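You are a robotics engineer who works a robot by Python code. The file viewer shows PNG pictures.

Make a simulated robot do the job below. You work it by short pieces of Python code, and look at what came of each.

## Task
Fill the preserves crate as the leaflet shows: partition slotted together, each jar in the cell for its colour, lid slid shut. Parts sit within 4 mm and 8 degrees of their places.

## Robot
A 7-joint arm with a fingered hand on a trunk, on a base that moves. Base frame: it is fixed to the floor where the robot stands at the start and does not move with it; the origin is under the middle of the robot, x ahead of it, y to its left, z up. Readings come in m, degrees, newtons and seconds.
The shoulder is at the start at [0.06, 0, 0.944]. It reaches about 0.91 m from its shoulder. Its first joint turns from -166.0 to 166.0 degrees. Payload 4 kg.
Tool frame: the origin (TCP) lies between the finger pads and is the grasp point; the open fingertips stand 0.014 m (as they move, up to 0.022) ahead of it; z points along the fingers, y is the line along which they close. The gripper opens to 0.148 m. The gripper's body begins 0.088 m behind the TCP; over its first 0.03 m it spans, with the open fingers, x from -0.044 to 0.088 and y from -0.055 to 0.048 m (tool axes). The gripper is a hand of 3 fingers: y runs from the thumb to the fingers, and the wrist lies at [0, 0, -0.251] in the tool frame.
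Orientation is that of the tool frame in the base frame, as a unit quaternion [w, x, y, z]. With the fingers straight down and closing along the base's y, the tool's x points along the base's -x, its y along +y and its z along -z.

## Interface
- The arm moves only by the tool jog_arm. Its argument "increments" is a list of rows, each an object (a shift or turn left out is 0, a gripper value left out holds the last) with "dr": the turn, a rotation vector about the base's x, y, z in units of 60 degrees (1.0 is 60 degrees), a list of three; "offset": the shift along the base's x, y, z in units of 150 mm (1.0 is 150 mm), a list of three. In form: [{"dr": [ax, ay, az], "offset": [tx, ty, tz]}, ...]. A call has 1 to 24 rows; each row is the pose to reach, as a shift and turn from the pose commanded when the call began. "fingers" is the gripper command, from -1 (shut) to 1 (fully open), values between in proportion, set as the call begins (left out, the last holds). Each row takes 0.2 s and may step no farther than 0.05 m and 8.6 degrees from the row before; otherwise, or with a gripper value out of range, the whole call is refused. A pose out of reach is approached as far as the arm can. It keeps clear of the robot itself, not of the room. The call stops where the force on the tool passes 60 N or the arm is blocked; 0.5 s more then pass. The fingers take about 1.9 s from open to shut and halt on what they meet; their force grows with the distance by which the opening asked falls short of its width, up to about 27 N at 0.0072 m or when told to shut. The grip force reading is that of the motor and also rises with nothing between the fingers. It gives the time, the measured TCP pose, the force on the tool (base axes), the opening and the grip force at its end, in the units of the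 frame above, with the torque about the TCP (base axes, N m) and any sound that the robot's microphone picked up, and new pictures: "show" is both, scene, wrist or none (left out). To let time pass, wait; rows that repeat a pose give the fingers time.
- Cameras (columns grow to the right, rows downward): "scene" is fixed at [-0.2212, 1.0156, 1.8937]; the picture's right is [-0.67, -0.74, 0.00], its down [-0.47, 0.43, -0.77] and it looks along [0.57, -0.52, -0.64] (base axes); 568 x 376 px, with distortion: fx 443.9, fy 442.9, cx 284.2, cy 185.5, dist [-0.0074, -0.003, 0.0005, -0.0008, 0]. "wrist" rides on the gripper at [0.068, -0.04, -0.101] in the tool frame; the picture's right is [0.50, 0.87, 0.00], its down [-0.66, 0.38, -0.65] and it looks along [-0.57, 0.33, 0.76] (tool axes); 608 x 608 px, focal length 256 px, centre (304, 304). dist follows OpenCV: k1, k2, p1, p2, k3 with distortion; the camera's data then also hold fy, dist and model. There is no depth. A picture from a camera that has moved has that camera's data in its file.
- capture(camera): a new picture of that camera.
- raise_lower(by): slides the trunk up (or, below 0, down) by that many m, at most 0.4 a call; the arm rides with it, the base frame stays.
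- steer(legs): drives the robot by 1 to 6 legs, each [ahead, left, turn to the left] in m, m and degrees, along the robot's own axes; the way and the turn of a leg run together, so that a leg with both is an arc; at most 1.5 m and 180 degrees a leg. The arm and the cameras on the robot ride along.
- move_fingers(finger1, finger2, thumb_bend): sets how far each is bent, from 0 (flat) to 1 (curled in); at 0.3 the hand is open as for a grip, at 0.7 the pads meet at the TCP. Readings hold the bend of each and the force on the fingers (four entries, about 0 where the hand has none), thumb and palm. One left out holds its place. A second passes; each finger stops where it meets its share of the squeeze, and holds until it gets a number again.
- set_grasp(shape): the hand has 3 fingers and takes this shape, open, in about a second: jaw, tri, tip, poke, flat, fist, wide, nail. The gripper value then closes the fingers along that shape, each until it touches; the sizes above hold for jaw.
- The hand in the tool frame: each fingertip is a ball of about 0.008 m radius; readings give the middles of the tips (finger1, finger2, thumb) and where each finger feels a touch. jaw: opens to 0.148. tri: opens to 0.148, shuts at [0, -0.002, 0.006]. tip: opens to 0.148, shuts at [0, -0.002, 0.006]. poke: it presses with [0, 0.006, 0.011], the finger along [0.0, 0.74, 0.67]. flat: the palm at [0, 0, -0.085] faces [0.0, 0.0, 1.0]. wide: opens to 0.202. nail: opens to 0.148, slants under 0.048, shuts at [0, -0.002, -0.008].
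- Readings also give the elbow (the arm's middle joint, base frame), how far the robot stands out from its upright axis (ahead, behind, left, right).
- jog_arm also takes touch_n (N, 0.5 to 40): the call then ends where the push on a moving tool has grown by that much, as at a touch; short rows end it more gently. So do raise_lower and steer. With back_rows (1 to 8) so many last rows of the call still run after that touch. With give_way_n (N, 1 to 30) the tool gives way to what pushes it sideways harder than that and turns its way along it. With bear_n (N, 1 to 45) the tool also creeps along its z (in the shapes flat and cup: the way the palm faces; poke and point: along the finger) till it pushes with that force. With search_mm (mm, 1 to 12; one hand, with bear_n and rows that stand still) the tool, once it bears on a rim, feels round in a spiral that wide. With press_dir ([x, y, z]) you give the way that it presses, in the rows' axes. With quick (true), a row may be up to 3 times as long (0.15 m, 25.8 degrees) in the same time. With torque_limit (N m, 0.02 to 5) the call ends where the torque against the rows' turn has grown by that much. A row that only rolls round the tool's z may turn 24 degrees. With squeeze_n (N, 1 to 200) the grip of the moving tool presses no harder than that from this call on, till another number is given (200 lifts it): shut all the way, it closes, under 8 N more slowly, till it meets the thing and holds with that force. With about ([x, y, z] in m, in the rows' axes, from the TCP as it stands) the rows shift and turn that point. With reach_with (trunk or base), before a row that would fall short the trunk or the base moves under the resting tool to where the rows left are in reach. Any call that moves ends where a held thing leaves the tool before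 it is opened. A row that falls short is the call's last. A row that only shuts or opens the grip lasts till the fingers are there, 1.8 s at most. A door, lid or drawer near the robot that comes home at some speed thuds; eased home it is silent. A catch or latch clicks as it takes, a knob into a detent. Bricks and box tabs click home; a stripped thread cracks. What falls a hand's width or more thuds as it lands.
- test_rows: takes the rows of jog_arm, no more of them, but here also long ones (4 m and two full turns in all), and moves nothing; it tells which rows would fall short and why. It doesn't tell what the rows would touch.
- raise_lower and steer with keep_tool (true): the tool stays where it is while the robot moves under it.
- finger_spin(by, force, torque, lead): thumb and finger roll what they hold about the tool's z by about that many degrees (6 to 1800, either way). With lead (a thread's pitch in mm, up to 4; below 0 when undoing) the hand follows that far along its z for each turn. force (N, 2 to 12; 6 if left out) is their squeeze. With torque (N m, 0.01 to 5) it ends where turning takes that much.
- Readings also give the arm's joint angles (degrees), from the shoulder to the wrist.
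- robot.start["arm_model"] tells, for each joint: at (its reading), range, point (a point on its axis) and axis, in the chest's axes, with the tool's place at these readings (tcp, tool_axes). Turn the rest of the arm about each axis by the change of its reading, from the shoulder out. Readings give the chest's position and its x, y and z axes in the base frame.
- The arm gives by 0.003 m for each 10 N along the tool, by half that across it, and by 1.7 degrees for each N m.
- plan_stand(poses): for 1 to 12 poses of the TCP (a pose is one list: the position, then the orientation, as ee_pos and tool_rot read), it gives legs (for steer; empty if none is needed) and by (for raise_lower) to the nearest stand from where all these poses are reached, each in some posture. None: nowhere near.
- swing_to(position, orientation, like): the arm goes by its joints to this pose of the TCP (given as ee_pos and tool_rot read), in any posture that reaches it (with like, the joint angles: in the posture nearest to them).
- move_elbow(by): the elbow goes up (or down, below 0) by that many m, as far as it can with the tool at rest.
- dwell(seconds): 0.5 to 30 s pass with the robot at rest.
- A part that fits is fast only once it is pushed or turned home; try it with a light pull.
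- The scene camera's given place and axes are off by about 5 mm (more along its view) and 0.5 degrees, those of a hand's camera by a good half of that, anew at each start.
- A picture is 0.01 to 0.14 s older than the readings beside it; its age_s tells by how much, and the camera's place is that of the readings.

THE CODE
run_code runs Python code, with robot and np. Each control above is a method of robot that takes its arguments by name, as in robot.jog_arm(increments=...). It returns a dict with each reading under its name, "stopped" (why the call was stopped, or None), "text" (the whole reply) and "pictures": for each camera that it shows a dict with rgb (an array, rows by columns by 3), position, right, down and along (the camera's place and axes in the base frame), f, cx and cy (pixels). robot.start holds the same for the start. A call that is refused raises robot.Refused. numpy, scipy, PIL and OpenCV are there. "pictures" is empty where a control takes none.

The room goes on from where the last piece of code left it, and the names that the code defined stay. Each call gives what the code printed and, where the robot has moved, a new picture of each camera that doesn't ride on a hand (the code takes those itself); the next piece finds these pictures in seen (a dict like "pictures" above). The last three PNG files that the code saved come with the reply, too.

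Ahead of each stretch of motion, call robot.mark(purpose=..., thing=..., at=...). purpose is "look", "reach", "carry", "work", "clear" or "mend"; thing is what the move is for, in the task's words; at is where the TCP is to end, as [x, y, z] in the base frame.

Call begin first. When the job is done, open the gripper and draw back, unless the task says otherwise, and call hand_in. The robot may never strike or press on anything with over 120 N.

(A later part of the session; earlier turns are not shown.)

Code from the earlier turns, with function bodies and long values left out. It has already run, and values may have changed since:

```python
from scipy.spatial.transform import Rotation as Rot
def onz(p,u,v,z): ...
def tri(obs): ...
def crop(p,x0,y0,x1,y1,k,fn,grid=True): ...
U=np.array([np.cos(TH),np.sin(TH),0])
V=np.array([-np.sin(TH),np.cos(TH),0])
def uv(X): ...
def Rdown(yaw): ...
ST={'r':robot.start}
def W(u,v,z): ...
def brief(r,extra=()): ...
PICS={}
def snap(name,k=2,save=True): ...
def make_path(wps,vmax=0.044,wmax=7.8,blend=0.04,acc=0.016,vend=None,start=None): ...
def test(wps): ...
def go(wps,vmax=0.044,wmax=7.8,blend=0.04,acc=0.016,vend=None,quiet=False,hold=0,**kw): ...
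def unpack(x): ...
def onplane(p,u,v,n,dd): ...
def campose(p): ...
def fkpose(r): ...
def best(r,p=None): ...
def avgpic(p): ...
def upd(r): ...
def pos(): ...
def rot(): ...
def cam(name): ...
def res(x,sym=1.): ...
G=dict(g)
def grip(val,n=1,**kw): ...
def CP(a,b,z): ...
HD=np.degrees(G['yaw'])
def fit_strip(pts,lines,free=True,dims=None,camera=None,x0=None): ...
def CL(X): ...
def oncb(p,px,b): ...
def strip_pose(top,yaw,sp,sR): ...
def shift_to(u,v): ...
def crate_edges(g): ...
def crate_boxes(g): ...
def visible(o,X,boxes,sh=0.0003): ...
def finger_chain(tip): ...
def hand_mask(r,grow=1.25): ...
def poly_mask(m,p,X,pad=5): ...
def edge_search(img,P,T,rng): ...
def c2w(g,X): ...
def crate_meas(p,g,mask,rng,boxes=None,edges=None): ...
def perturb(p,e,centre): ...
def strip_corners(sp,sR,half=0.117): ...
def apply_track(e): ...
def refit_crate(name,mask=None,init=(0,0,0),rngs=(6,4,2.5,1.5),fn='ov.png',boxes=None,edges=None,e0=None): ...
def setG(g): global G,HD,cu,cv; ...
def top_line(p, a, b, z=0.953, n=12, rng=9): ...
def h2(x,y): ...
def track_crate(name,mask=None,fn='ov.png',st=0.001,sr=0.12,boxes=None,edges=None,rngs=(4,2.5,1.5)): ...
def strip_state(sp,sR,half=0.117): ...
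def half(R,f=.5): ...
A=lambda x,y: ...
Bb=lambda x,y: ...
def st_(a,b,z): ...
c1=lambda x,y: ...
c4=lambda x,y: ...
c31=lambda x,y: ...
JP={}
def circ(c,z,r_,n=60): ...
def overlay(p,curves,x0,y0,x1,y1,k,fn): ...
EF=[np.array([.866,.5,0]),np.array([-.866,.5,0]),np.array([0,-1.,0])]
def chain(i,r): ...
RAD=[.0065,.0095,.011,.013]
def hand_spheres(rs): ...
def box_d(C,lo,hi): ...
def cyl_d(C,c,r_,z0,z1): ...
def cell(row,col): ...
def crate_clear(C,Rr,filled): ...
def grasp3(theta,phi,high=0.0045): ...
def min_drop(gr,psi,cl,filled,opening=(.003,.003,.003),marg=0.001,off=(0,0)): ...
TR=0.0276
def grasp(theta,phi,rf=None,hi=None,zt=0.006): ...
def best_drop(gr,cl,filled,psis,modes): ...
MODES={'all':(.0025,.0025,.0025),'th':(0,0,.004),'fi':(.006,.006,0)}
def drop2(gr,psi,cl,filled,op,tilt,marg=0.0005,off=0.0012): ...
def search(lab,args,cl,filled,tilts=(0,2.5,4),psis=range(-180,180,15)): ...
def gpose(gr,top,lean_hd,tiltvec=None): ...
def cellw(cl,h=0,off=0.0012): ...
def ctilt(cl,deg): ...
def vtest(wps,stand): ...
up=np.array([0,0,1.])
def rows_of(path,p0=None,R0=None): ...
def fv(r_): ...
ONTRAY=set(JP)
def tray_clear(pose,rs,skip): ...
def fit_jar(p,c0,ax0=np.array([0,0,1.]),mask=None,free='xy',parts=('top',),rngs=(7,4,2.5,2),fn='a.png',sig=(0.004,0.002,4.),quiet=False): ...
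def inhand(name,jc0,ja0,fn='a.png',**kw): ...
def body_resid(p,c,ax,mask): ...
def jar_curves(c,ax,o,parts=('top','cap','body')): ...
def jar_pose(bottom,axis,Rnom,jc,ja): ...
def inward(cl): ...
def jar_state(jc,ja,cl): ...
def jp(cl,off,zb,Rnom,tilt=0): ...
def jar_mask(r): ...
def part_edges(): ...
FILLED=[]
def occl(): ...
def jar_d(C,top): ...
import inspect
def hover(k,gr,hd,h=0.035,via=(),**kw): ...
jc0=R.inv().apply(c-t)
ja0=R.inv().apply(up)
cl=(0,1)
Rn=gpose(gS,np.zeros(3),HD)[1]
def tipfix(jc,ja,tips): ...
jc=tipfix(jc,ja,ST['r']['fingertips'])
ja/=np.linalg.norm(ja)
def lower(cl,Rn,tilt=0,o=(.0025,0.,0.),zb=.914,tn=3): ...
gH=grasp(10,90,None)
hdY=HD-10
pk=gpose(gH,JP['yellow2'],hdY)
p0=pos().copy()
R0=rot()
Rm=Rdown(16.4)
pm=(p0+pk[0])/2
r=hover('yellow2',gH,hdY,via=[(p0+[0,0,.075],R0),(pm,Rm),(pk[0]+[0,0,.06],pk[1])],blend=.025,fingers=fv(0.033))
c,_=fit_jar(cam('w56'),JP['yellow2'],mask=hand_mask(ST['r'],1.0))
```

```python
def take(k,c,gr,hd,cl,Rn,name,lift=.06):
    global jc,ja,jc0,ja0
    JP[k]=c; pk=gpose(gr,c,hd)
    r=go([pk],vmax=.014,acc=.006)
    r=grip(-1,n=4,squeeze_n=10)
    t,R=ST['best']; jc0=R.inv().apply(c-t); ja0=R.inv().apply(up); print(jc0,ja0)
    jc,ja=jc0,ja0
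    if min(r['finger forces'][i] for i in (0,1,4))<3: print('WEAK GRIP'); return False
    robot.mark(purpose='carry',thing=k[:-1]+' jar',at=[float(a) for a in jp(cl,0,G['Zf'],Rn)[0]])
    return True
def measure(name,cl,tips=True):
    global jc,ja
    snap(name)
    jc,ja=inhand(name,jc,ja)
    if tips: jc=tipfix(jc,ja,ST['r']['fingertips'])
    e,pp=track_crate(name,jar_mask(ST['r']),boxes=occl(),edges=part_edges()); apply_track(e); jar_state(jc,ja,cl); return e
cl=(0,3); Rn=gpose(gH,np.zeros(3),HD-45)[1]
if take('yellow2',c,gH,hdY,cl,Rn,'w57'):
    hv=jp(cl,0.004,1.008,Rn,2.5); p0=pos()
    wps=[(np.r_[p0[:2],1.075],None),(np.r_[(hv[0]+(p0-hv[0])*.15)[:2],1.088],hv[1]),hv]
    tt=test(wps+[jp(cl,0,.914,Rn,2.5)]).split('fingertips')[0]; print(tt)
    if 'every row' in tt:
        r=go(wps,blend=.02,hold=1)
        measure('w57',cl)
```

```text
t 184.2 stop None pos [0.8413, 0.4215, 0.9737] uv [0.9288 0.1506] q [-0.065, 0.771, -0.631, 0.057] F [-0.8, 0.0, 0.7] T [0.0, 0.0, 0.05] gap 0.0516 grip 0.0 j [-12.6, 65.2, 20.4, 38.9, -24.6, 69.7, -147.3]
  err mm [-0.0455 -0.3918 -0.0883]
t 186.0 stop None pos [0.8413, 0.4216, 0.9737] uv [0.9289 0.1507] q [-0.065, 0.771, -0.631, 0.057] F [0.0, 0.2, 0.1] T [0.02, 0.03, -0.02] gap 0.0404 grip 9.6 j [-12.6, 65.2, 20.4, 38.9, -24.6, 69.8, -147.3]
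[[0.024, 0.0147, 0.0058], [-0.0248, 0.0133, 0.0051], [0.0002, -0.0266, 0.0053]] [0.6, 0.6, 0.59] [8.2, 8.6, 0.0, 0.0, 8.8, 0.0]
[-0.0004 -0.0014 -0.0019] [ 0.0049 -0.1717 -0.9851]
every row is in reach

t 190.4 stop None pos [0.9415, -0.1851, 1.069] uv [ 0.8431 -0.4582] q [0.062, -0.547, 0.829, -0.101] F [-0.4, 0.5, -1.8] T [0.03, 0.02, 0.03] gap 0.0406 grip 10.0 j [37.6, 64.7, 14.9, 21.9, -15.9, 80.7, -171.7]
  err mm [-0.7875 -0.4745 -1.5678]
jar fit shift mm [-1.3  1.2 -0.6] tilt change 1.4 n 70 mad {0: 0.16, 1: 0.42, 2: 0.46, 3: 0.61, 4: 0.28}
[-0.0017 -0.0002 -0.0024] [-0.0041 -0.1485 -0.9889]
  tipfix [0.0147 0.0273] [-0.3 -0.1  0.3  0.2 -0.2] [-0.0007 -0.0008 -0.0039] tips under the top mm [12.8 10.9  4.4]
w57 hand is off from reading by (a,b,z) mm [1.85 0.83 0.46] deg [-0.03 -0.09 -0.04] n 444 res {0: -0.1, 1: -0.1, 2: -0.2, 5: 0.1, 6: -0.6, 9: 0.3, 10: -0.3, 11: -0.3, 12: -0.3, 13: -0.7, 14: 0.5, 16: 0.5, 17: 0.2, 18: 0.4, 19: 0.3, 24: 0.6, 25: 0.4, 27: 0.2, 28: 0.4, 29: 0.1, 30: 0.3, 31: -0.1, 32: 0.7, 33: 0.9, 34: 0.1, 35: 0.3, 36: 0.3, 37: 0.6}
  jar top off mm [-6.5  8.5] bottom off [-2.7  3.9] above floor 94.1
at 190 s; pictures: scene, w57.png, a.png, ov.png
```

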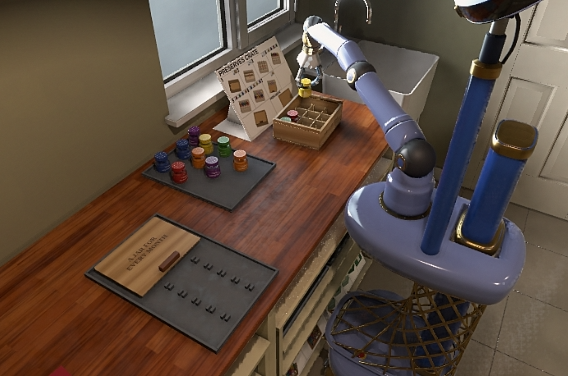

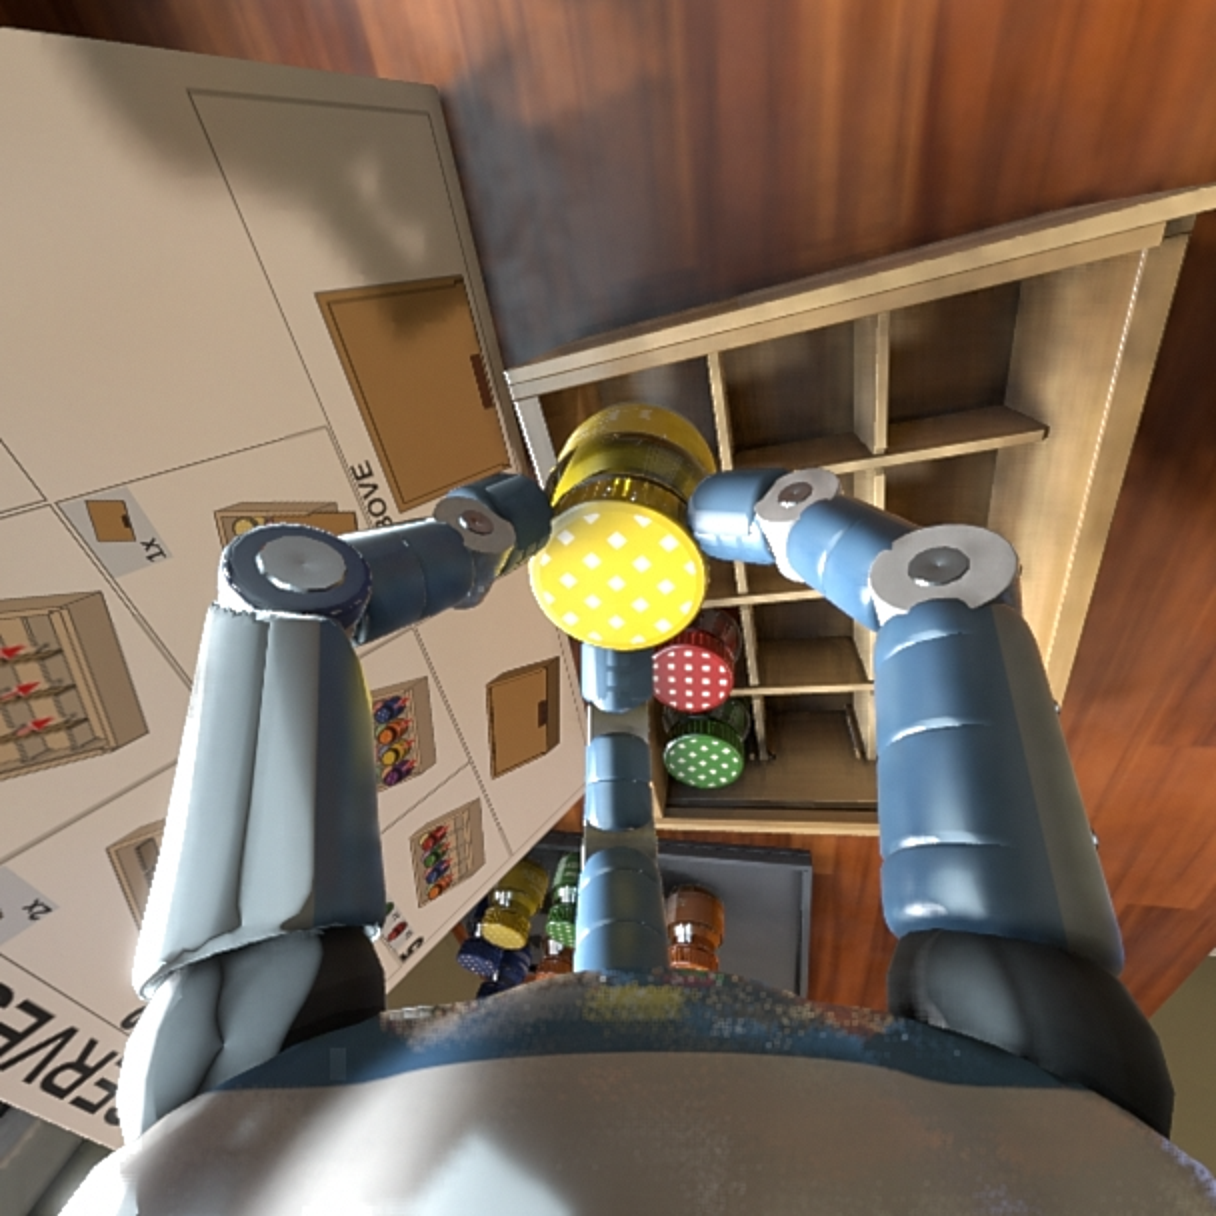

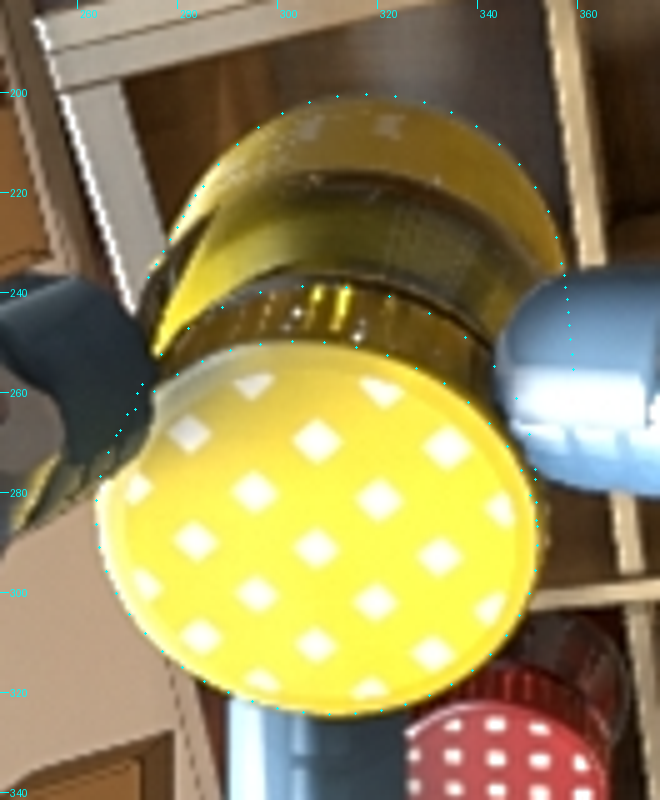

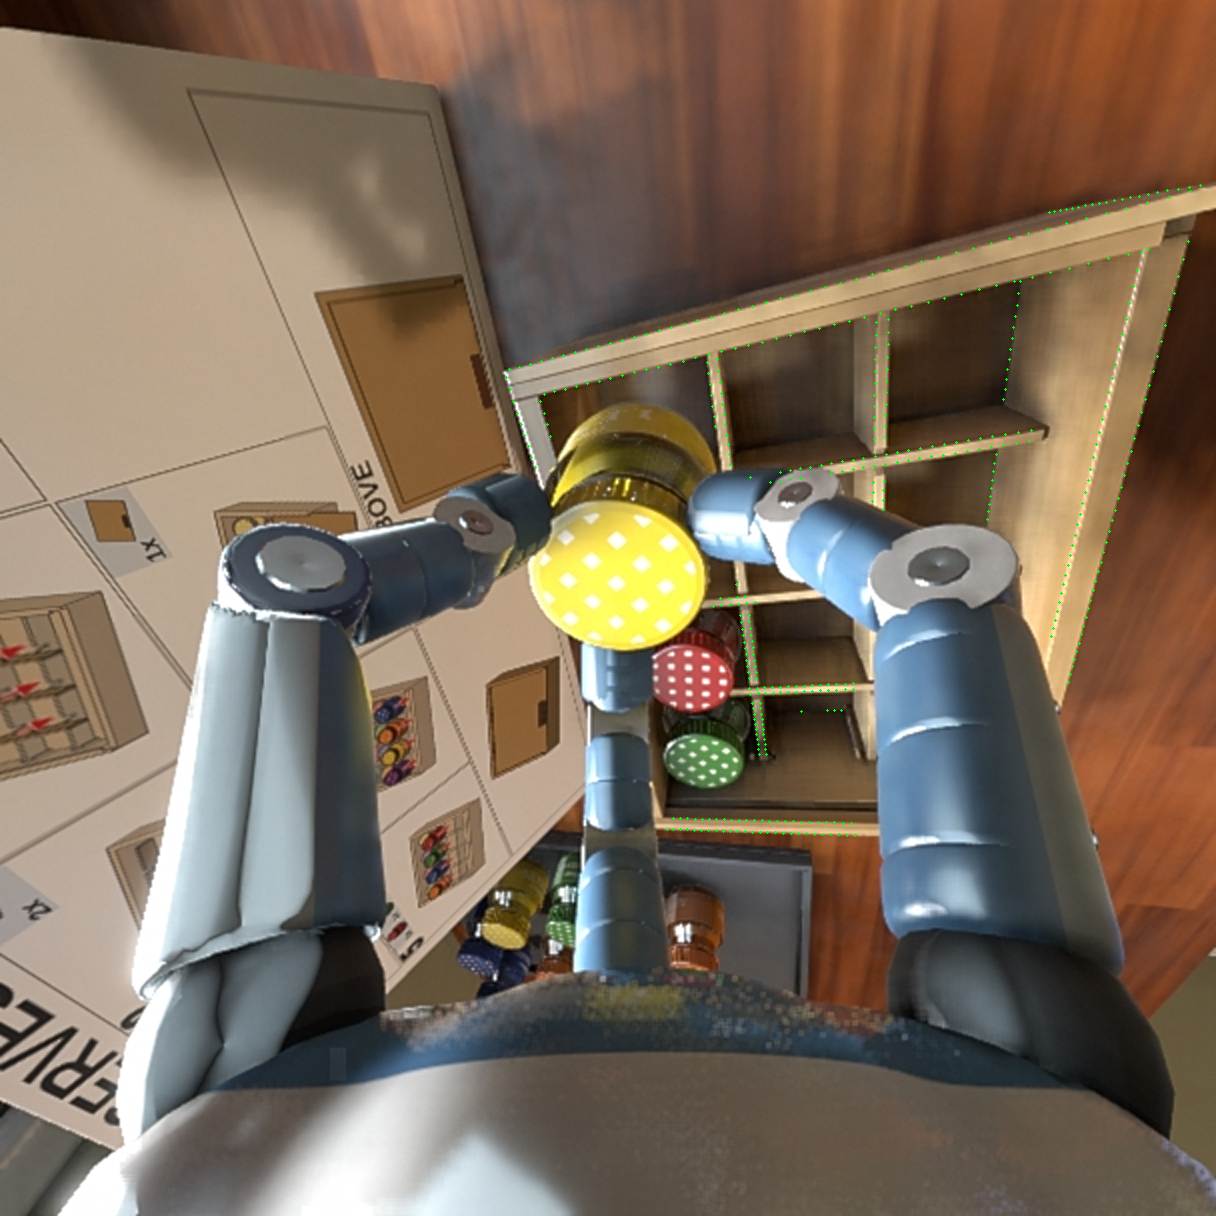

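```python
ja=(ja+ja0)/2; ja/=np.linalg.norm(ja); jc=np.array([-.0005,-.0009,-.0033])
r=lower(cl,Rn,2.3,o=(.003,-.0004,-.0004))
snap('w58')
```

```text
t 194.9 stop None pos [0.9487, -0.1879, 0.9786] uv [ 0.8491 -0.463 ] q [0.059, -0.546, 0.831, -0.089] F [-0.4, -0.8, 0.7] T [-0.03, 0.01, 0.0] gap 0.0399 grip 10.4 j [42.9, 70.4, 32.0, 30.1, -33.1, 71.6, -166.4]
  err mm [-0.6306 -0.3288  2.1333]
[8.8, 8.7, 0.0, 0.0, 9.3, 0.0] [[0.023, 0.0131, 0.0052], [-0.0242, 0.0128, 0.0049], [-0.0002, -0.0264, 0.0062]]
  jar top off mm [-3.   2.2] bottom off [-0.3 -0.3] above floor 1.4
at 195 s; pictures: scene, w58.png
```

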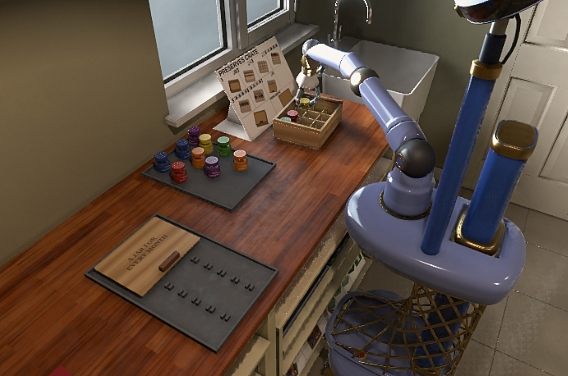

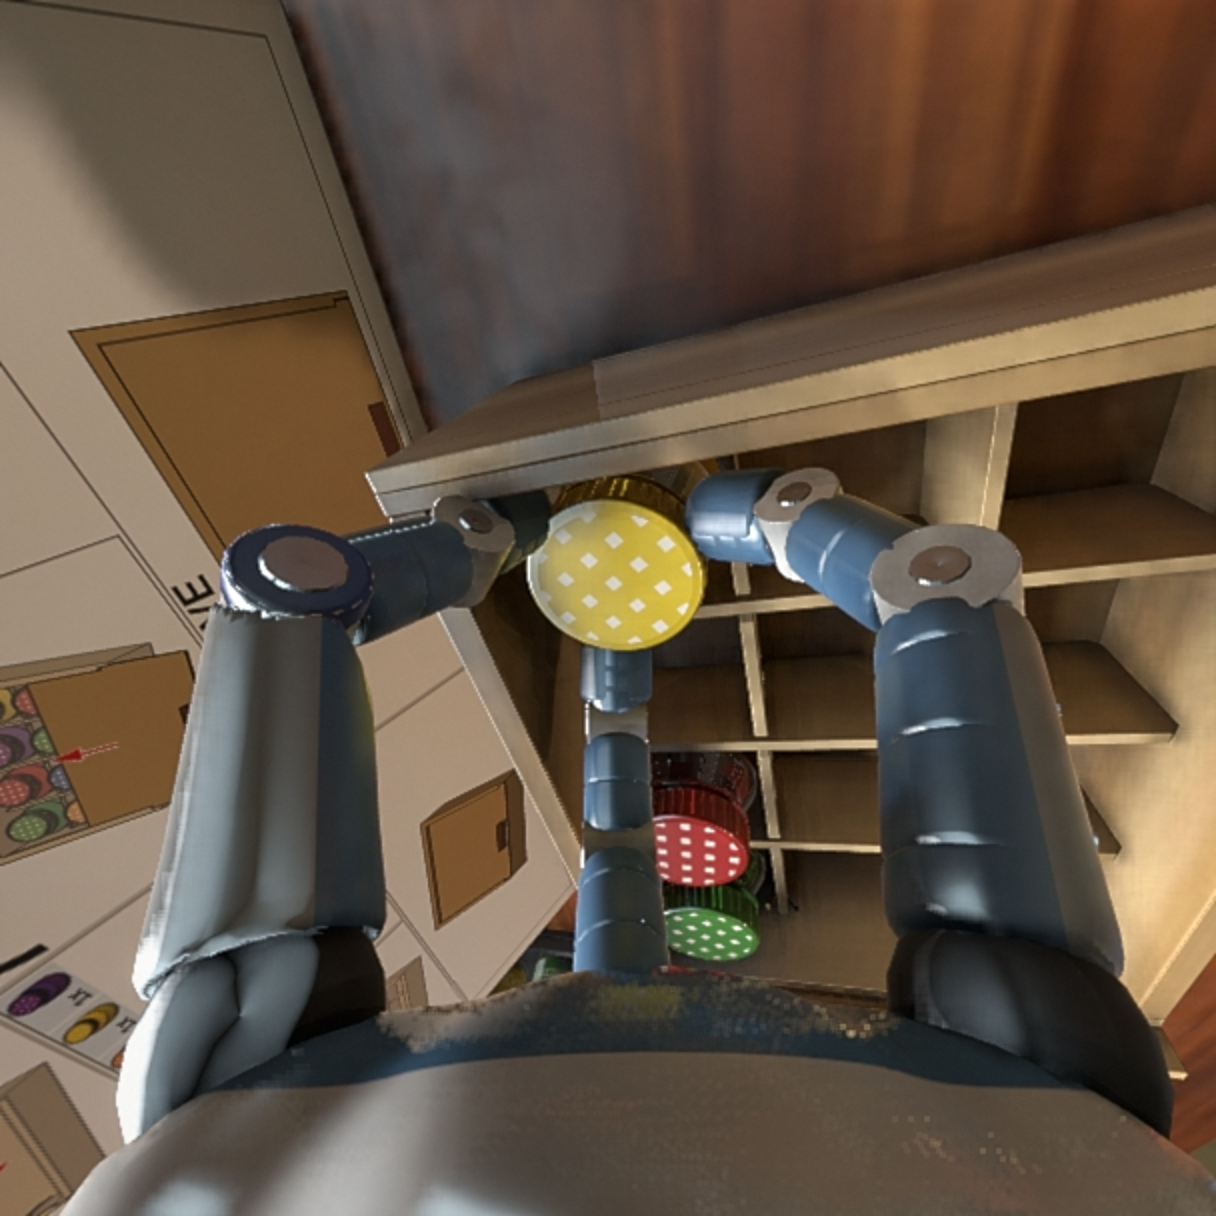

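```python
seenb=set()
for n,p in PICS.items():
    r=p.get('r')
    if r and 'bend' in r:
        rr=[round(float(np.linalg.norm(np.array(t)[:2])),4) for t in r['fingertips']]
        print(n,r['shape'],r['bend'],rr,[round(t[2],4) for t in r['fingertips']],r['finger forces'][:2],r['finger forces'][4])
print(RAD,EF,TR,MODES)
```

```text
w1 jaw [0.3, 0.3, 0.3] [0.0819, 0.0823, 0.082] [0.0056, 0.0058, 0.0062] [0.0, 0.0] 0.0
w2 jaw [0.3, 0.3, 0.3] [0.0819, 0.0823, 0.082] [0.0056, 0.0058, 0.0062] [0.1, 0.0] 0.0
w3 jaw [0.3, 0.3, 0.3] [0.0819, 0.0823, 0.082] [0.0056, 0.0058, 0.0062] [0.0, 0.1] 0.1
w0 jaw [0.3, 0.3, 0.3] [0.0819, 0.0823, 0.082] [0.0056, 0.0058, 0.0062] [0.0, 0.0] 0.0
w4 jaw [0.3, 0.3, 0.3] [0.0819, 0.0823, 0.082] [0.0056, 0.0058, 0.0062] [0.1, 0.0] 0.0
w5 jaw [0.3, 0.3, 0.3] [0.0819, 0.0823, 0.082] [0.0056, 0.0058, 0.0062] [0.0, 0.0] 0.0
w6 jaw [0.68, 0.68, 0.61] [0.0147, 0.0141, 0.0219] [0.0029, 0.0031, 0.0042] [0.0, 0.0] 0.1
w7 jaw [0.69, 0.69, 0.69] [0.0086, 0.0095, 0.0116] [0.0069, 0.0073, 0.0071] [1.6, 1.4] 1.9
w8 jaw [0.71, 0.71, 0.69] [0.0059, 0.0056, 0.0068] [0.0053, 0.005, 0.0036] [0.0, 0.0] 0.0
w9 jaw [0.71, 0.71, 0.69] [0.0059, 0.0056, 0.0068] [0.0053, 0.005, 0.0036] [0.0, 0.0] 0.0
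w10 jaw [0.71, 0.71, 0.69] [0.0059, 0.0056, 0.0068] [0.0053, 0.005, 0.0036] [0.1, 0.1] 0.0
w11 jaw [0.71, 0.71, 0.69] [0.0059, 0.0056, 0.0068] [0.0053, 0.005, 0.0036] [0.0, 0.1] 0.0
w12 jaw [0.62, 0.63, 0.61] [0.0216, 0.0218, 0.0232] [0.0063, 0.0061, 0.0056] [0.1, 0.0] 10.6
w13 jaw [0.62, 0.63, 0.61] [0.0216, 0.0218, 0.0273] [0.0063, 0.0061, 0.0078] [0.1, 0.1] 0.0
w14 jaw [0.62, 0.63, 0.62] [0.0216, 0.0218, 0.0221] [0.0063, 0.0061, 0.0061] [0.0, 0.0] 0.1
w15 jaw [0.65, 0.65, 0.64] [0.018, 0.0174, 0.0182] [0.0057, 0.0055, 0.0056] [0.1, 0.0] 0.1
w16 jaw [0.71, 0.71, 0.68] [0.0064, 0.0071, 0.011] [0.0061, 0.0051, 0.0069] [0.0, 0.0] 9.9
w17 jaw [0.71, 0.71, 0.68] [0.0064, 0.0071, 0.011] [0.0061, 0.0051, 0.0069] [0.1, 0.0] 9.7
w18 jaw [0.71, 0.71, 0.68] [0.0061, 0.0071, 0.011] [0.0047, 0.0051, 0.0069] [0.0, 0.0] 9.0
w19 jaw [0.71, 0.71, 0.68] [0.0061, 0.0071, 0.011] [0.0047, 0.0051, 0.0069] [0.1, 0.1] 9.7
w20 jaw [0.71, 0.71, 0.68] [0.0063, 0.0071, 0.011] [0.005, 0.0051, 0.0069] [0.0, 0.0] 9.5
w21 jaw [0.64, 0.65, 0.64] [0.019, 0.0176, 0.0178] [0.0059, 0.0056, 0.0065] [0.1, 0.0] 0.1
w22 jaw [0.64, 0.65, 0.64] [0.019, 0.0176, 0.0178] [0.0059, 0.0056, 0.0065] [0.0, 0.0] 0.0
w23 jaw [0.71, 0.71, 0.67] [0.0064, 0.0074, 0.0111] [0.0052, 0.0055, 0.0051] [0.1, 0.0] 9.0
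w24 jaw [0.71, 0.71, 0.67] [0.0064, 0.0074, 0.0111] [0.0052, 0.0055, 0.0051] [0.1, 0.0] 8.4
w25 jaw [0.71, 0.71, 0.67] [0.0064, 0.0074, 0.0111] [0.0052, 0.0055, 0.0051] [0.1, 1.1] 9.2
w26 fingers [0.7, 0.7, 0.61] [0.0079, 0.0074, 0.0225] [0.0066, 0.0055, 0.005] [1.7, 2.8] 0.1
w27 fingers [0.7, 0.7, 0.61] [0.0079, 0.008, 0.0245] [0.0066, 0.0056, 0.0056] [0.0, 0.0] 0.0
w28 jaw [0.64, 0.64, 0.64] [0.0193, 0.0188, 0.0186] [0.0063, 0.0061, 0.0064] [0.1, 0.0] 0.1
w29 jaw [0.7, 0.71, 0.68] [0.0074, 0.007, 0.0106] [0.0046, 0.0067, 0.0056] [0.1, 0.1] 9.3
w30 jaw [0.71, 0.71, 0.68] [0.0075, 0.0057, 0.0106] [0.0046, 0.0056, 0.0056] [0.0, 0.0] 9.0
w31 jaw [0.7, 0.71, 0.68] [0.0073, 0.0055, 0.0106] [0.0048, 0.0051, 0.0056] [0.0, 0.0] 9.3
w32 jaw [0.7, 0.71, 0.68] [0.0073, 0.0055, 0.0106] [0.0048, 0.0051, 0.0056] [0.1, 0.0] 9.1
w33 jaw [0.7, 0.71, 0.68] [0.0073, 0.0055, 0.0106] [0.0048, 0.0051, 0.0056] [0.0, 2.9] 9.2
w34 fingers [0.69, 0.71, 0.62] [0.0093, 0.0063, 0.0219] [0.0054, 0.0045, 0.0061] [0.1, 0.1] 0.0
w35 jaw [0.63, 0.62, 0.62] [0.0224, 0.0214, 0.0219] [0.0057, 0.0061, 0.0061] [0.1, 0.0] 0.1
w36 jaw [0.71, 0.71, 0.69] [0.0078, 0.0073, 0.0101] [0.0047, 0.0055, 0.0062] [0.0, 12.6] 12.4
w37 jaw [0.71, 0.7, 0.69] [0.0069, 0.0074, 0.0113] [0.0054, 0.0063, 0.0056] [0.0, 14.1] 13.7
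w38 jaw [0.71, 0.7, 0.68] [0.0069, 0.0066, 0.0113] [0.0054, 0.0069, 0.0056] [0.0, 15.4] 14.4
w39 jaw [0.71, 0.7, 0.69] [0.0069, 0.0077, 0.0097] [0.0054, 0.0052, 0.0065] [0.0, 16.6] 14.7
w40 fingers [0.7, 0.69, 0.62] [0.0085, 0.0095, 0.0228] [0.0057, 0.007, 0.0059] [0.0, 0.1] 0.0
j1 jaw [0.54, 0.54, 0.54] [0.0371, 0.0373, 0.0378] [0.0057, 0.0059, 0.0056] [0.0, 0.0] 0.1
j2 jaw [0.6, 0.6, 0.59] [0.027, 0.0266, 0.0279] [0.0042, 0.0071, 0.0062] [7.8, 8.3] 8.2
j3 jaw [0.6, 0.6, 0.59] [0.0272, 0.0264, 0.0279] [0.005, 0.0048, 0.0062] [8.6, 8.2] 9.2
j4 jaw [0.6, 0.6, 0.59] [0.0262, 0.026, 0.0296] [0.0048, 0.0062, 0.0059] [7.8, 7.6] 9.3
j5 jaw [0.6, 0.6, 0.59] [0.0262, 0.026, 0.0296] [0.0048, 0.0062, 0.0059] [7.8, 7.6] 10.8
w50 fingers [0.56, 0.56, 0.59] [0.033, 0.0334, 0.0283] [0.0056, 0.0043, 0.0056] [0.0, 0.0] 0.0
w51 jaw [0.54, 0.54, 0.54] [0.0374, 0.0369, 0.0368] [0.005, 0.0062, 0.0062] [0.0, 0.0] 0.1
w52 jaw [0.6, 0.6, 0.59] [0.0276, 0.0273, 0.0264] [0.0055, 0.0049, 0.0051] [8.1, 7.6] 8.2
w53 jaw [0.6, 0.6, 0.59] [0.0276, 0.0266, 0.0264] [0.0055, 0.0053, 0.0051] [8.1, 7.5] 8.1
w54 jaw [0.59, 0.6, 0.6] [0.0276, 0.0275, 0.0268] [0.0055, 0.0052, 0.0059] [9.1, 8.3] 8.6
w55 fingers [0.65, 0.65, 0.55] [0.0192, 0.0184, 0.0346] [0.0036, 0.003, 0.006] [0.0, 0.1] 0.1
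w56 jaw [0.56, 0.57, 0.56] [0.0334, 0.0336, 0.0343] [0.0062, 0.0063, 0.006] [0.1, 0.0] 0.0
w57 jaw [0.6, 0.6, 0.59] [0.0271, 0.0281, 0.0273] [0.0067, 0.0051, 0.0045] [7.8, 8.6] 8.5
w58 jaw [0.6, 0.6, 0.6] [0.0265, 0.0274, 0.0264] [0.0052, 0.0049, 0.0062] [8.8, 8.7] 9.3
[0.0065, 0.0095, 0.011, 0.013] [array([0.866, 0.5  , 0.   ]), array([-0.866,  0.5  ,  0.   ]), array([ 0., -1.,  0.])] 0.0276 {'all': (0.0025, 0.0025, 0.0025), 'th': (0, 0, 0.004), 'fi': (0.006, 0.006, 0)}
at 195 s; pictures: none, as the robot has not moved
```

```python
def release(k,cl,f1,f2,th,h=0.055,dxy=(0,0)):
    p0=pos().copy(); p1=p0+[dxy[0],dxy[1],h]
    robot.mark(purpose='clear',thing=k[:-1]+' jar',at=[float(a) for a in p1])
    r=upd(robot.move_fingers(finger1=f1,finger2=f2,thumb_bend=th)); print(r['fingertips'],r['finger forces'],r['force'])
    r=go([(p1,None)],vmax=.02,acc=.006,vend=.014); print(r['finger forces'])
    FILLED.append(cl); ONTRAY.discard(k); return r
r=release('yellow2',cl,.56,.56,.592)
snap('w59',k=1)
sh=np.array(ST['r']['chest position'])+0.06*np.array(ST['r']['chest axes'][0]); print(sh,uv(sh))
for k in sorted(ONTRAY):
    d=JP[k]-sh; print(k,uv(JP[k]),'dist',np.linalg.norm(d[:2]).round(3),'az',np.degrees(np.arctan2(d[1],d[0])).round(1))
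for th in (41,43,45):
    for rf in (.009,.011,.014):
        gT=grasp(th,180,rf); pk=gpose(gT,JP['purple1'],17)
        T_=np.array([gT[0]+gT[1].apply(EF[i]*gT[2][i]+[0,0,.006]) for i in range(3)])
        print(th,rf,gT[0],np.round(gT[2],4),'tips z',T_[:,2].round(4),tray_clear(pk,np.array(gT[2])+.006,'purple1'),test([(pk[0]+[0,0,.03],pk[1]),pk]).split('fingertips')[0].strip()[:150])
```

```text
[[0.0299, 0.016, 0.0053], [-0.029, 0.0162, 0.0053], [-0.0007, -0.0293, 0.0074]] [0.0, 0.0, 0.1, 0.1, 4.1, 0.0] [-2.7, -0.9, 1.8]
t 197.8 stop None pos [0.9462, -0.186, 1.0314] uv [ 0.8473 -0.4604] q [0.058, -0.547, 0.83, -0.09] F [0.8, -0.4, -0.2] T [-0.01, -0.02, 0.0] gap 0.0388 grip 0.0 j [40.0, 70.5, 32.0, 18.9, -32.3, 81.1, -169.6]
  err mm [-1.8868  1.6064 -2.1037]
[0.0, 0.1, 0.0, 0.0, 0.0, 0.1]
[0.2804 0.0346 1.1438] [ 0.2779 -0.0508]
blue1 [1.0939 0.0344] dist 0.82 az 23.4
blue2 [1.1079 0.136 ] dist 0.851 az 30.1
green1 [ 0.9746 -0.0539] dist 0.697 az 17.1
orange1 [1.0103 0.0509] dist 0.739 az 25.3
orange2 [ 0.8705 -0.0129] dist 0.594 az 21.1
purple1 [ 1.1141 -0.056 ] dist 0.836 az 17.0
purple2 [0.934  0.0706] dist 0.667 az 27.9
red2 [1.0158 0.1528] dist 0.765 az 32.8
yellow1 [ 1.0444 -0.0337] dist 0.767 az 18.7
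41 0.009 [-0.0039 -0.0225 -0.0036] [0.009  0.009  0.0501] tips z [-0.003  -0.0132 -0.0081] {} would fall short: row 1, 2 (row 1: joint 7 at its end (1 is at the shoulder); short by 0.318 m and 88.0 degrees; no clear posture reaches the last pos
41 0.011 [-0.0039 -0.0211 -0.0047] [0.011  0.011  0.0487] tips z [-0.003  -0.0155 -0.0092] {} would fall short: row 1, 2 (row 1: joint 7 at its end (1 is at the shoulder); short by 0.317 m and 88.0 degrees; no clear posture reaches the last pos
41 0.014 [-0.0039 -0.019  -0.0064] [0.014  0.014  0.0466] tips z [-0.003  -0.0189 -0.011 ] {} would fall short: row 1, 2 (row 1: joint 7 at its end (1 is at the shoulder); short by 0.318 m and 88.0 degrees; no clear posture reaches the last pos
43 0.009 [-0.0041 -0.0225 -0.0039] [0.009  0.009  0.0501] tips z [-0.003  -0.0136 -0.0083] {} would fall short: row 1, 2 (row 1: joint 7 at its end (1 is at the shoulder); short by 0.307 m and 86.0 degrees; another posture of the arm reaches th
43 0.011 [-0.0041 -0.0212 -0.0051] [0.011  0.011  0.0488] tips z [-0.003  -0.016  -0.0095] {} would fall short: row 1, 2 (row 1: joint 7 at its end (1 is at the shoulder); short by 0.308 m and 85.0 degrees; another posture of the arm reaches th
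43 0.014 [-0.0041 -0.0191 -0.0069] [0.014  0.014  0.0467] tips z [-0.003  -0.0195 -0.0113] {} would fall short: row 1, 2 (row 1: joint 7 at its end (1 is at the shoulder); short by 0.307 m and 85.0 degrees; another posture of the arm reaches th
45 0.009 [-0.0042 -0.0225 -0.0043] [0.009  0.009  0.0501] tips z [-0.003  -0.014  -0.0085] {} would fall short: row 1, 2 (row 1: joint 7 at its end (1 is at the shoulder); short by 0.296 m and 82.0 degrees; another posture of the arm reaches th
45 0.011 [-0.0042 -0.0213 -0.0055] [0.011  0.011  0.0489] tips z [-0.003  -0.0165 -0.0097] {} would fall short: row 1, 2 (row 1: joint 7 at its end (1 is at the shoulder); short by 0.296 m and 82.0 degrees; another posture of the arm reaches th
45 0.014 [-0.0042 -0.0192 -0.0073] [0.014  0.014  0.0468] tips z [-0.003  -0.0201 -0.0116] {} would fall short: row 1, 2 (row 1: joint 7 at its end (1 is at the shoulder); short by 0.293 m and 81.0 degrees; another posture of the arm reaches th
at 198 s; pictures: scene, w59.png
```

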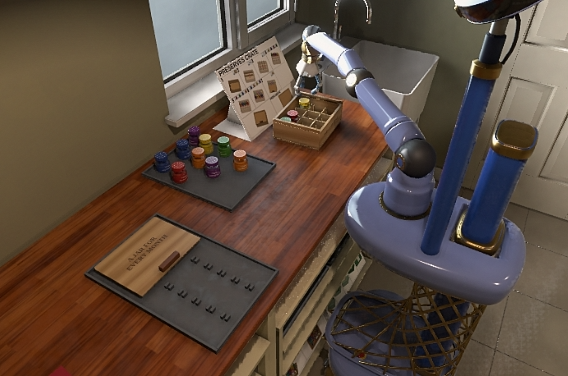

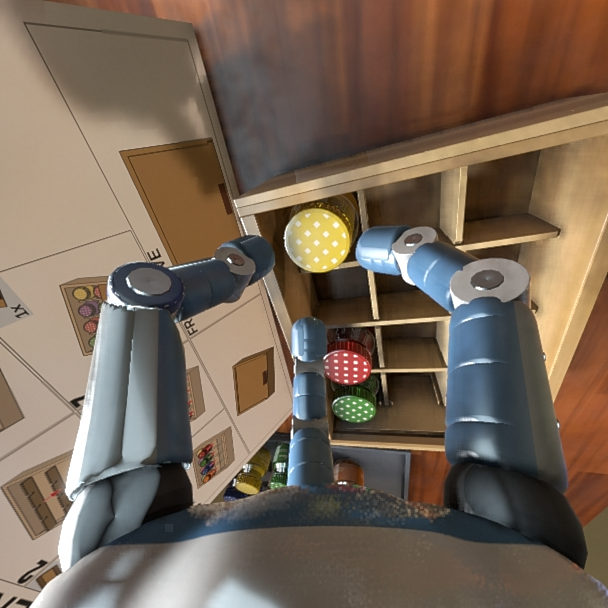

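```python
def lean(th,yaw_rel,hd): return Rot.from_euler('z',hd,degrees=True)*Rot.from_euler('y',-th,degrees=True)*Rdown(yaw_rel)
def clear_self(gr,rs):
    C,Rr=hand_spheres(rs); C=gr[0]+gr[1].apply(C); d=jar_d(C,np.zeros(3))-Rr; return [round(float(d[i*21:(i+1)*21].min())*1000,1) for i in range(3)]
def cclear(pose,rs,filled):
    C,Rr=hand_spheres(rs); C=pose[0]+pose[1].apply(C); Cl=np.array([CL(x) for x in C])
    return [round(float(crate_clear(Cl[i*21:(i+1)*21],Rr[i*21:(i+1)*21],filled))*1000,1) for i in range(3)]+[round(float(crate_clear(Cl[63:],Rr[63:],filled))*1000,1)]
for th in (42,43,44,45):
    gT=grasp(th,180,.0095); pk=gpose(gT,JP['purple1'],17)
    wps=[(W(.83,-.30,1.07),lean(5,-30,17)),(W(.87,-.12,1.07),lean(20,-110,17)),(W(1.0,pk[0]@V,1.05),pk[1]),(pk[0]-.03*U+[0,0,.035],pk[1]),pk,(pk[0]-.02*U+[0,0,.085],pk[1])]
    print(th,test(wps).split('fingertips')[0].strip()[:300])
    C,Rr=hand_spheres([.016,.016,.056]); Cw=pk[0]+pk[1].apply(C); m=(Cw[:,2]+Rr>.998)&(Cw[:,2]-Rr<1.026)
    print('   max u in sill band',((Cw@U)+Rr)[m].max().round(4),'self',clear_self(gT,gT[2]),clear_self(gT,[.016,.016,.056]))
    for ps in (-15,-8,0,8,15):
        pl=gpose(gT,cellw((0,2),0,0),HD+ps); print('   psi',ps,cclear(pl,gT[2],FILLED),cclear(pl,np.array(gT[2])+[.002,.002,.003],FILLED))
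```

```text
42 would fall short: row 5 (row 5: the arm is stretched; short by 0.004 m and 0.0 degrees; another posture of the arm reaches the last pose; with reach_with the robot looks for a place from which the rows are in reach)
   max u in sill band 1.1311 self [-0.9, -0.9, -0.9] [3.4, 3.4, 5.3]
   psi -15 [1.8, 2.9, -1.3, 51.8] [1.1, 1.8, -3.6, 51.8]
   psi -8 [1.6, 2.9, -0.4, 52.1] [1.3, 1.8, -2.8, 52.1]
   psi 0 [2.5, 2.9, 1.6, 47.8] [2.4, 1.8, -1.0, 47.8]
   psi 8 [4.3, -0.4, 3.9, 40.2] [4.4, -0.7, 1.2, 40.2]
   psi 15 [6.3, -4.8, 5.4, 34.6] [4.9, -5.1, 2.8, 34.6]
43 every row is in reach
   max u in sill band 1.1306 self [-0.9, -0.9, -0.9] [3.4, 3.3, 5.3]
   psi -15 [1.8, 2.7, -1.4, 49.5] [1.1, 1.5, -3.7, 49.5]
   psi -8 [1.6, 2.7, -0.5, 49.7] [1.3, 1.5, -2.9, 49.7]
   psi 0 [2.4, 2.7, 1.6, 46.5] [2.3, 1.5, -1.0, 46.5]
   psi 8 [4.2, -0.4, 3.9, 38.6] [4.3, -0.8, 1.2, 38.6]
   psi 15 [6.3, -4.9, 5.4, 32.9] [5.4, -5.2, 2.8, 32.9]
44 every row is in reach
   max u in sill band 1.1301 self [-0.9, -0.9, -0.9] [3.4, 3.3, 5.3]
   psi -15 [1.8, 2.5, -1.6, 47.2] [1.2, 1.3, -3.9, 47.2]
   psi -8 [1.6, 2.5, -0.6, 47.3] [1.3, 1.3, -3.0, 47.3]
   psi 0 [2.3, 2.5, 1.6, 45.2] [2.3, 1.3, -0.9, 45.2]
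   psi 8 [4.0, -0.4, 4.0, 37.0] [4.2, -0.8, 1.3, 37.0]
   psi 15 [6.2, -4.9, 5.4, 31.1] [5.8, -5.2, 2.8, 31.1]
45 every row is in reach
   max u in sill band 1.1297 self [-0.9, -0.9, -0.9] [3.3, 3.3, 5.3]
   psi -15 [1.9, 2.3, -1.8, 44.8] [1.2, 1.1, -4.0, 44.8]
   psi -8 [1.6, 2.3, -0.6, 45.0] [1.3, 1.1, -3.1, 45.0]
   psi 0 [2.3, 2.3, 1.6, 43.9] [2.2, 1.1, -0.9, 43.9]
   psi 8 [3.9, -0.5, 4.0, 35.5] [4.1, -0.9, 1.3, 35.5]
   psi 15 [6.0, -4.9, 5.4, 29.4] [6.3, -5.3, 2.8, 29.4]
at 198 s; pictures: scene
```

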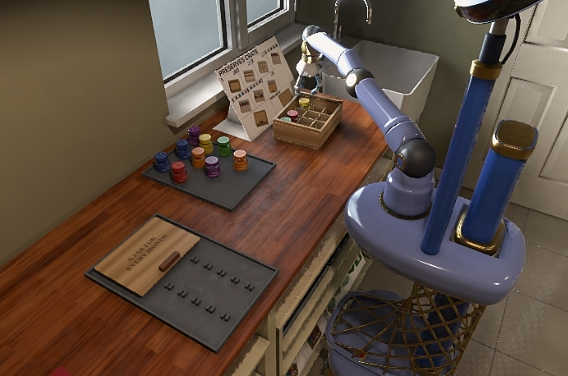

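```python
bd=lambda r_: float(0.7-(r_-0.008)/0.185)
gT=grasp(45,180,.0095); pk=gpose(gT,JP['purple1'],17); pre=[.016,.016,.056]
hv=(pk[0]-.03*U+[0,0,.04],pk[1])
wps=[(W(.83,-.36,1.075),lean(5,10,17)),(W(.87,-.15,1.075),lean(20,-100,17)),(W(1.0,pk[0]@V,1.055),pk[1]),hv]
path=make_path(wps,.044,7.8,.04,.016,None); print(len(path),[tray_clear(p,pre,None) for p in path if tray_clear(p,pre,None)],min(min(cclear(p,pre,FILLED)) for p in path))
print([tray_clear((pk[0]+f*(hv[0]-pk[0]),pk[1]),pre,None) for f in (1,.7,.5,.3,.15,0)])
tt=test(wps+[pk]).split('fingertips')[0]; print(tt)
if 'every row' in tt:
    robot.mark(purpose='reach',thing='purple jar',at=[float(a) for a in pk[0]])
    r=upd(robot.move_fingers(finger1=bd(pre[0]),finger2=bd(pre[1]),thumb_bend=bd(pre[2])))
    r=go(wps,hold=1); print(r['fingertips'])
    snap('w60')
    c,_=fit_jar(cam('w60'),JP['purple1'],mask=hand_mask(ST['r'],1.0))
```

```text
35 [] 33.1
[{}, {}, {'purple1': 0.0107}, {'purple1': 0.0068}, {'purple1': 0.0047}, {'purple1': 0.0033}]
every row is in reach

t 207.1 stop None pos [1.0549, 0.2479, 1.0102] uv [ 1.0808 -0.0789] q [-0.054, 0.913, 0.139, 0.379] F [0.3, 0.5, -0.2] T [0.0, -0.02, -0.02] gap 0.0522 grip 0.0 j [-2.9, 61.6, -11.6, 50.6, 22.0, 24.2, 74.9]
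  err mm [ 1.0729 -0.1768 -0.4119]
[[0.0168, 0.0088, 0.0064], [-0.0153, 0.009, 0.0055], [-0.0004, -0.0562, 0.0057]]
jar fit shift mm [-2.4 -0.9  0. ] tilt change 0.0 n 48 mad {0: 0.31}
at 207 s; pictures: scene, w60.png, a.png
```

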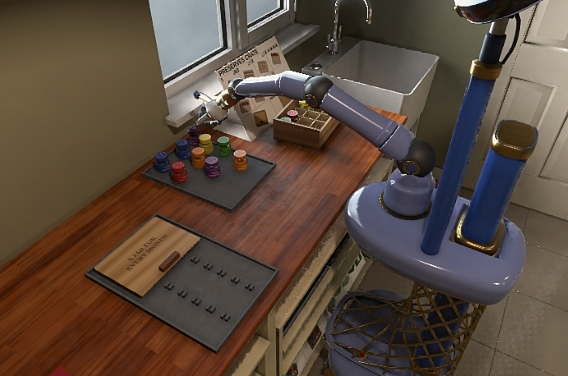

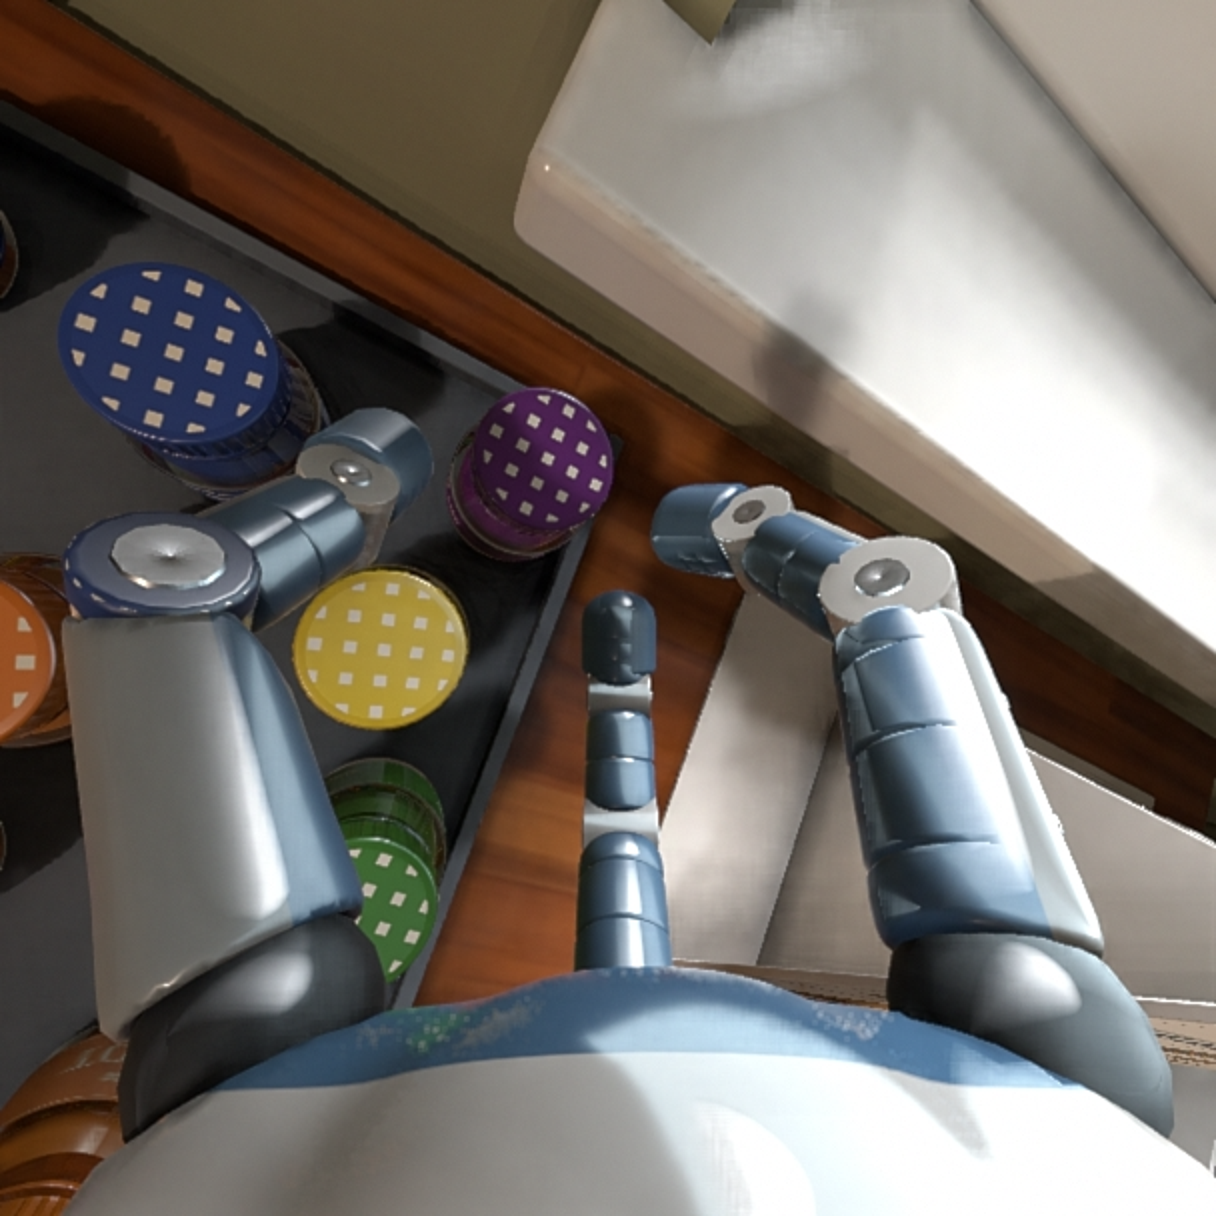

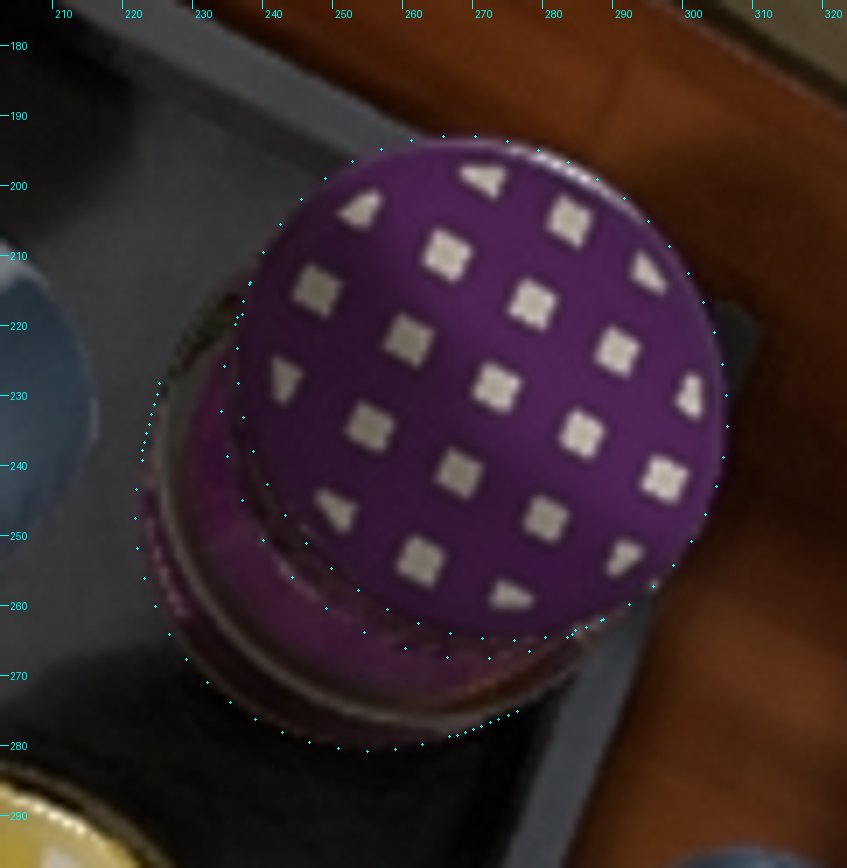

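```python
p=cam('w60')
for px,z in (((560,265),.998),((900,495),.998),((1200,695),.998),((560,160),1.026),((900,408),1.026),((1200,620),1.026)):
    X=onz(p,h2(*px),z); print(px,z,uv(X))
print(uv(c))
for k in ('blue1','yellow1','green1'):
    cc,_=fit_jar(p,JP[k],mask=hand_mask(ST['r'],1.0),fn=None); print(k,uv(cc))
```

```text
Traceback (most recent call last):
  File "code94", line 3, in <module>
    X=onz(p,h2(*px),z); print(px,z,uv(X))
TypeError: onz() missing 1 required positional argument: 'z'
at 207 s; pictures: none, as the robot has not moved
```

```python
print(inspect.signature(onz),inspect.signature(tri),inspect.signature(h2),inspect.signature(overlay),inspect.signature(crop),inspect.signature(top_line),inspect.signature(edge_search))
for px,z in (((560,265),.998),((900,495),.998),((1200,695),.998),((560,160),1.026),((900,408),1.026),((1200,620),1.026)):
    X=onz(p,*h2(*px),z); print(px,z,uv(X))
print(uv(c))
for k in ('blue1','yellow1','green1'):
    cc,_=fit_jar(p,JP[k],mask=hand_mask(ST['r'],1.0),fn=None); print(k,uv(cc))
```

```text
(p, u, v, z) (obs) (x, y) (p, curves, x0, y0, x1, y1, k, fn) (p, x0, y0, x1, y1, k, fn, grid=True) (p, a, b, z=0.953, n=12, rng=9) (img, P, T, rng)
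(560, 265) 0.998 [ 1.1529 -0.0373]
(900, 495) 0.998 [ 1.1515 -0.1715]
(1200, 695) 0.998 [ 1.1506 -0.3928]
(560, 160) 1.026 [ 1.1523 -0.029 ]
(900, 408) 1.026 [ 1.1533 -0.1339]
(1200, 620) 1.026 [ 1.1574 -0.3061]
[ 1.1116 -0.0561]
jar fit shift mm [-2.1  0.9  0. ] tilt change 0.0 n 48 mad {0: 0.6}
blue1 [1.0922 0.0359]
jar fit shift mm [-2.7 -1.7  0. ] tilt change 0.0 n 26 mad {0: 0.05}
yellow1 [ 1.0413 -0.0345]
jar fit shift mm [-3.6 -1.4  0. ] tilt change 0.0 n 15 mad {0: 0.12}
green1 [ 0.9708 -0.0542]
at 207 s; pictures: none, as the robot has not moved
```

```python
JP['purple1']=c; pk=gpose(gT,c,17)
r=go([(pk[0]-.004*U+[0,0,.008],pk[1]),pk],vmax=.012,acc=.005,blend=.008)
r=upd(robot.move_fingers(finger1=.72,finger2=.72,thumb_bend=.53)); brief(r); print(r['fingertips'],r['bend'],r['finger forces'],r['touch'])
t,R=ST['best']; jc0=R.inv().apply(c-t); ja0=R.inv().apply(up); print(jc0,ja0)
snap('w61')
jc,ja=inhand('w61',jc0,ja0)
```

```text
t 208.7 stop None pos [1.081, 0.257, 0.9721] uv [ 1.1084 -0.078 ] q [-0.059, 0.913, 0.136, 0.38] F [-0.2, -0.5, 0.3] T [-0.02, 0.02, 0.0] gap 0.0522 grip 0.1 j [-1.7, 72.8, -12.8, 35.1, 22.1, 28.1, 77.8]
  err mm [ 0.1767 -0.3173  0.8028]
t 209.9 stop None pos [1.0781, 0.2576, 0.9731] uv [ 1.1058 -0.0766] q [-0.06, 0.913, 0.136, 0.381] F [-0.6, 1.7, 2.6] T [0.09, 0.03, 0.03] gap 0.0396 grip 8.3 j [-1.7, 72.6, -12.6, 35.3, 22.2, 28.0, 77.6]
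[[0.0125, 0.0102, 0.0082], [-0.0125, 0.009, 0.0079], [0.0, -0.0431, 0.0063]] [0.65, 0.66, 0.51] [3.9, 4.4, 0.0, 0.0, 9.2, 0.0] [[0.0089, 0.0043, 0.01], [-0.0092, 0.0034, 0.0083], [-0.0004, -0.0375, 0.0067]]
[ 0.0054 -0.0211  0.002 ] [ 0.7111 -0.0063 -0.703 ]
jar fit shift mm [ 0.8  3.9 -1.4] tilt change 1.9 n 67 mad {0: 0.56, 1: 0.99, 2: 0.13, 3: 0.14, 4: 0.29}
[ 0.0061 -0.0172  0.0006] [ 0.6925 -0.0273 -0.7209]
at 210 s; pictures: scene, w61.png, a.png
```

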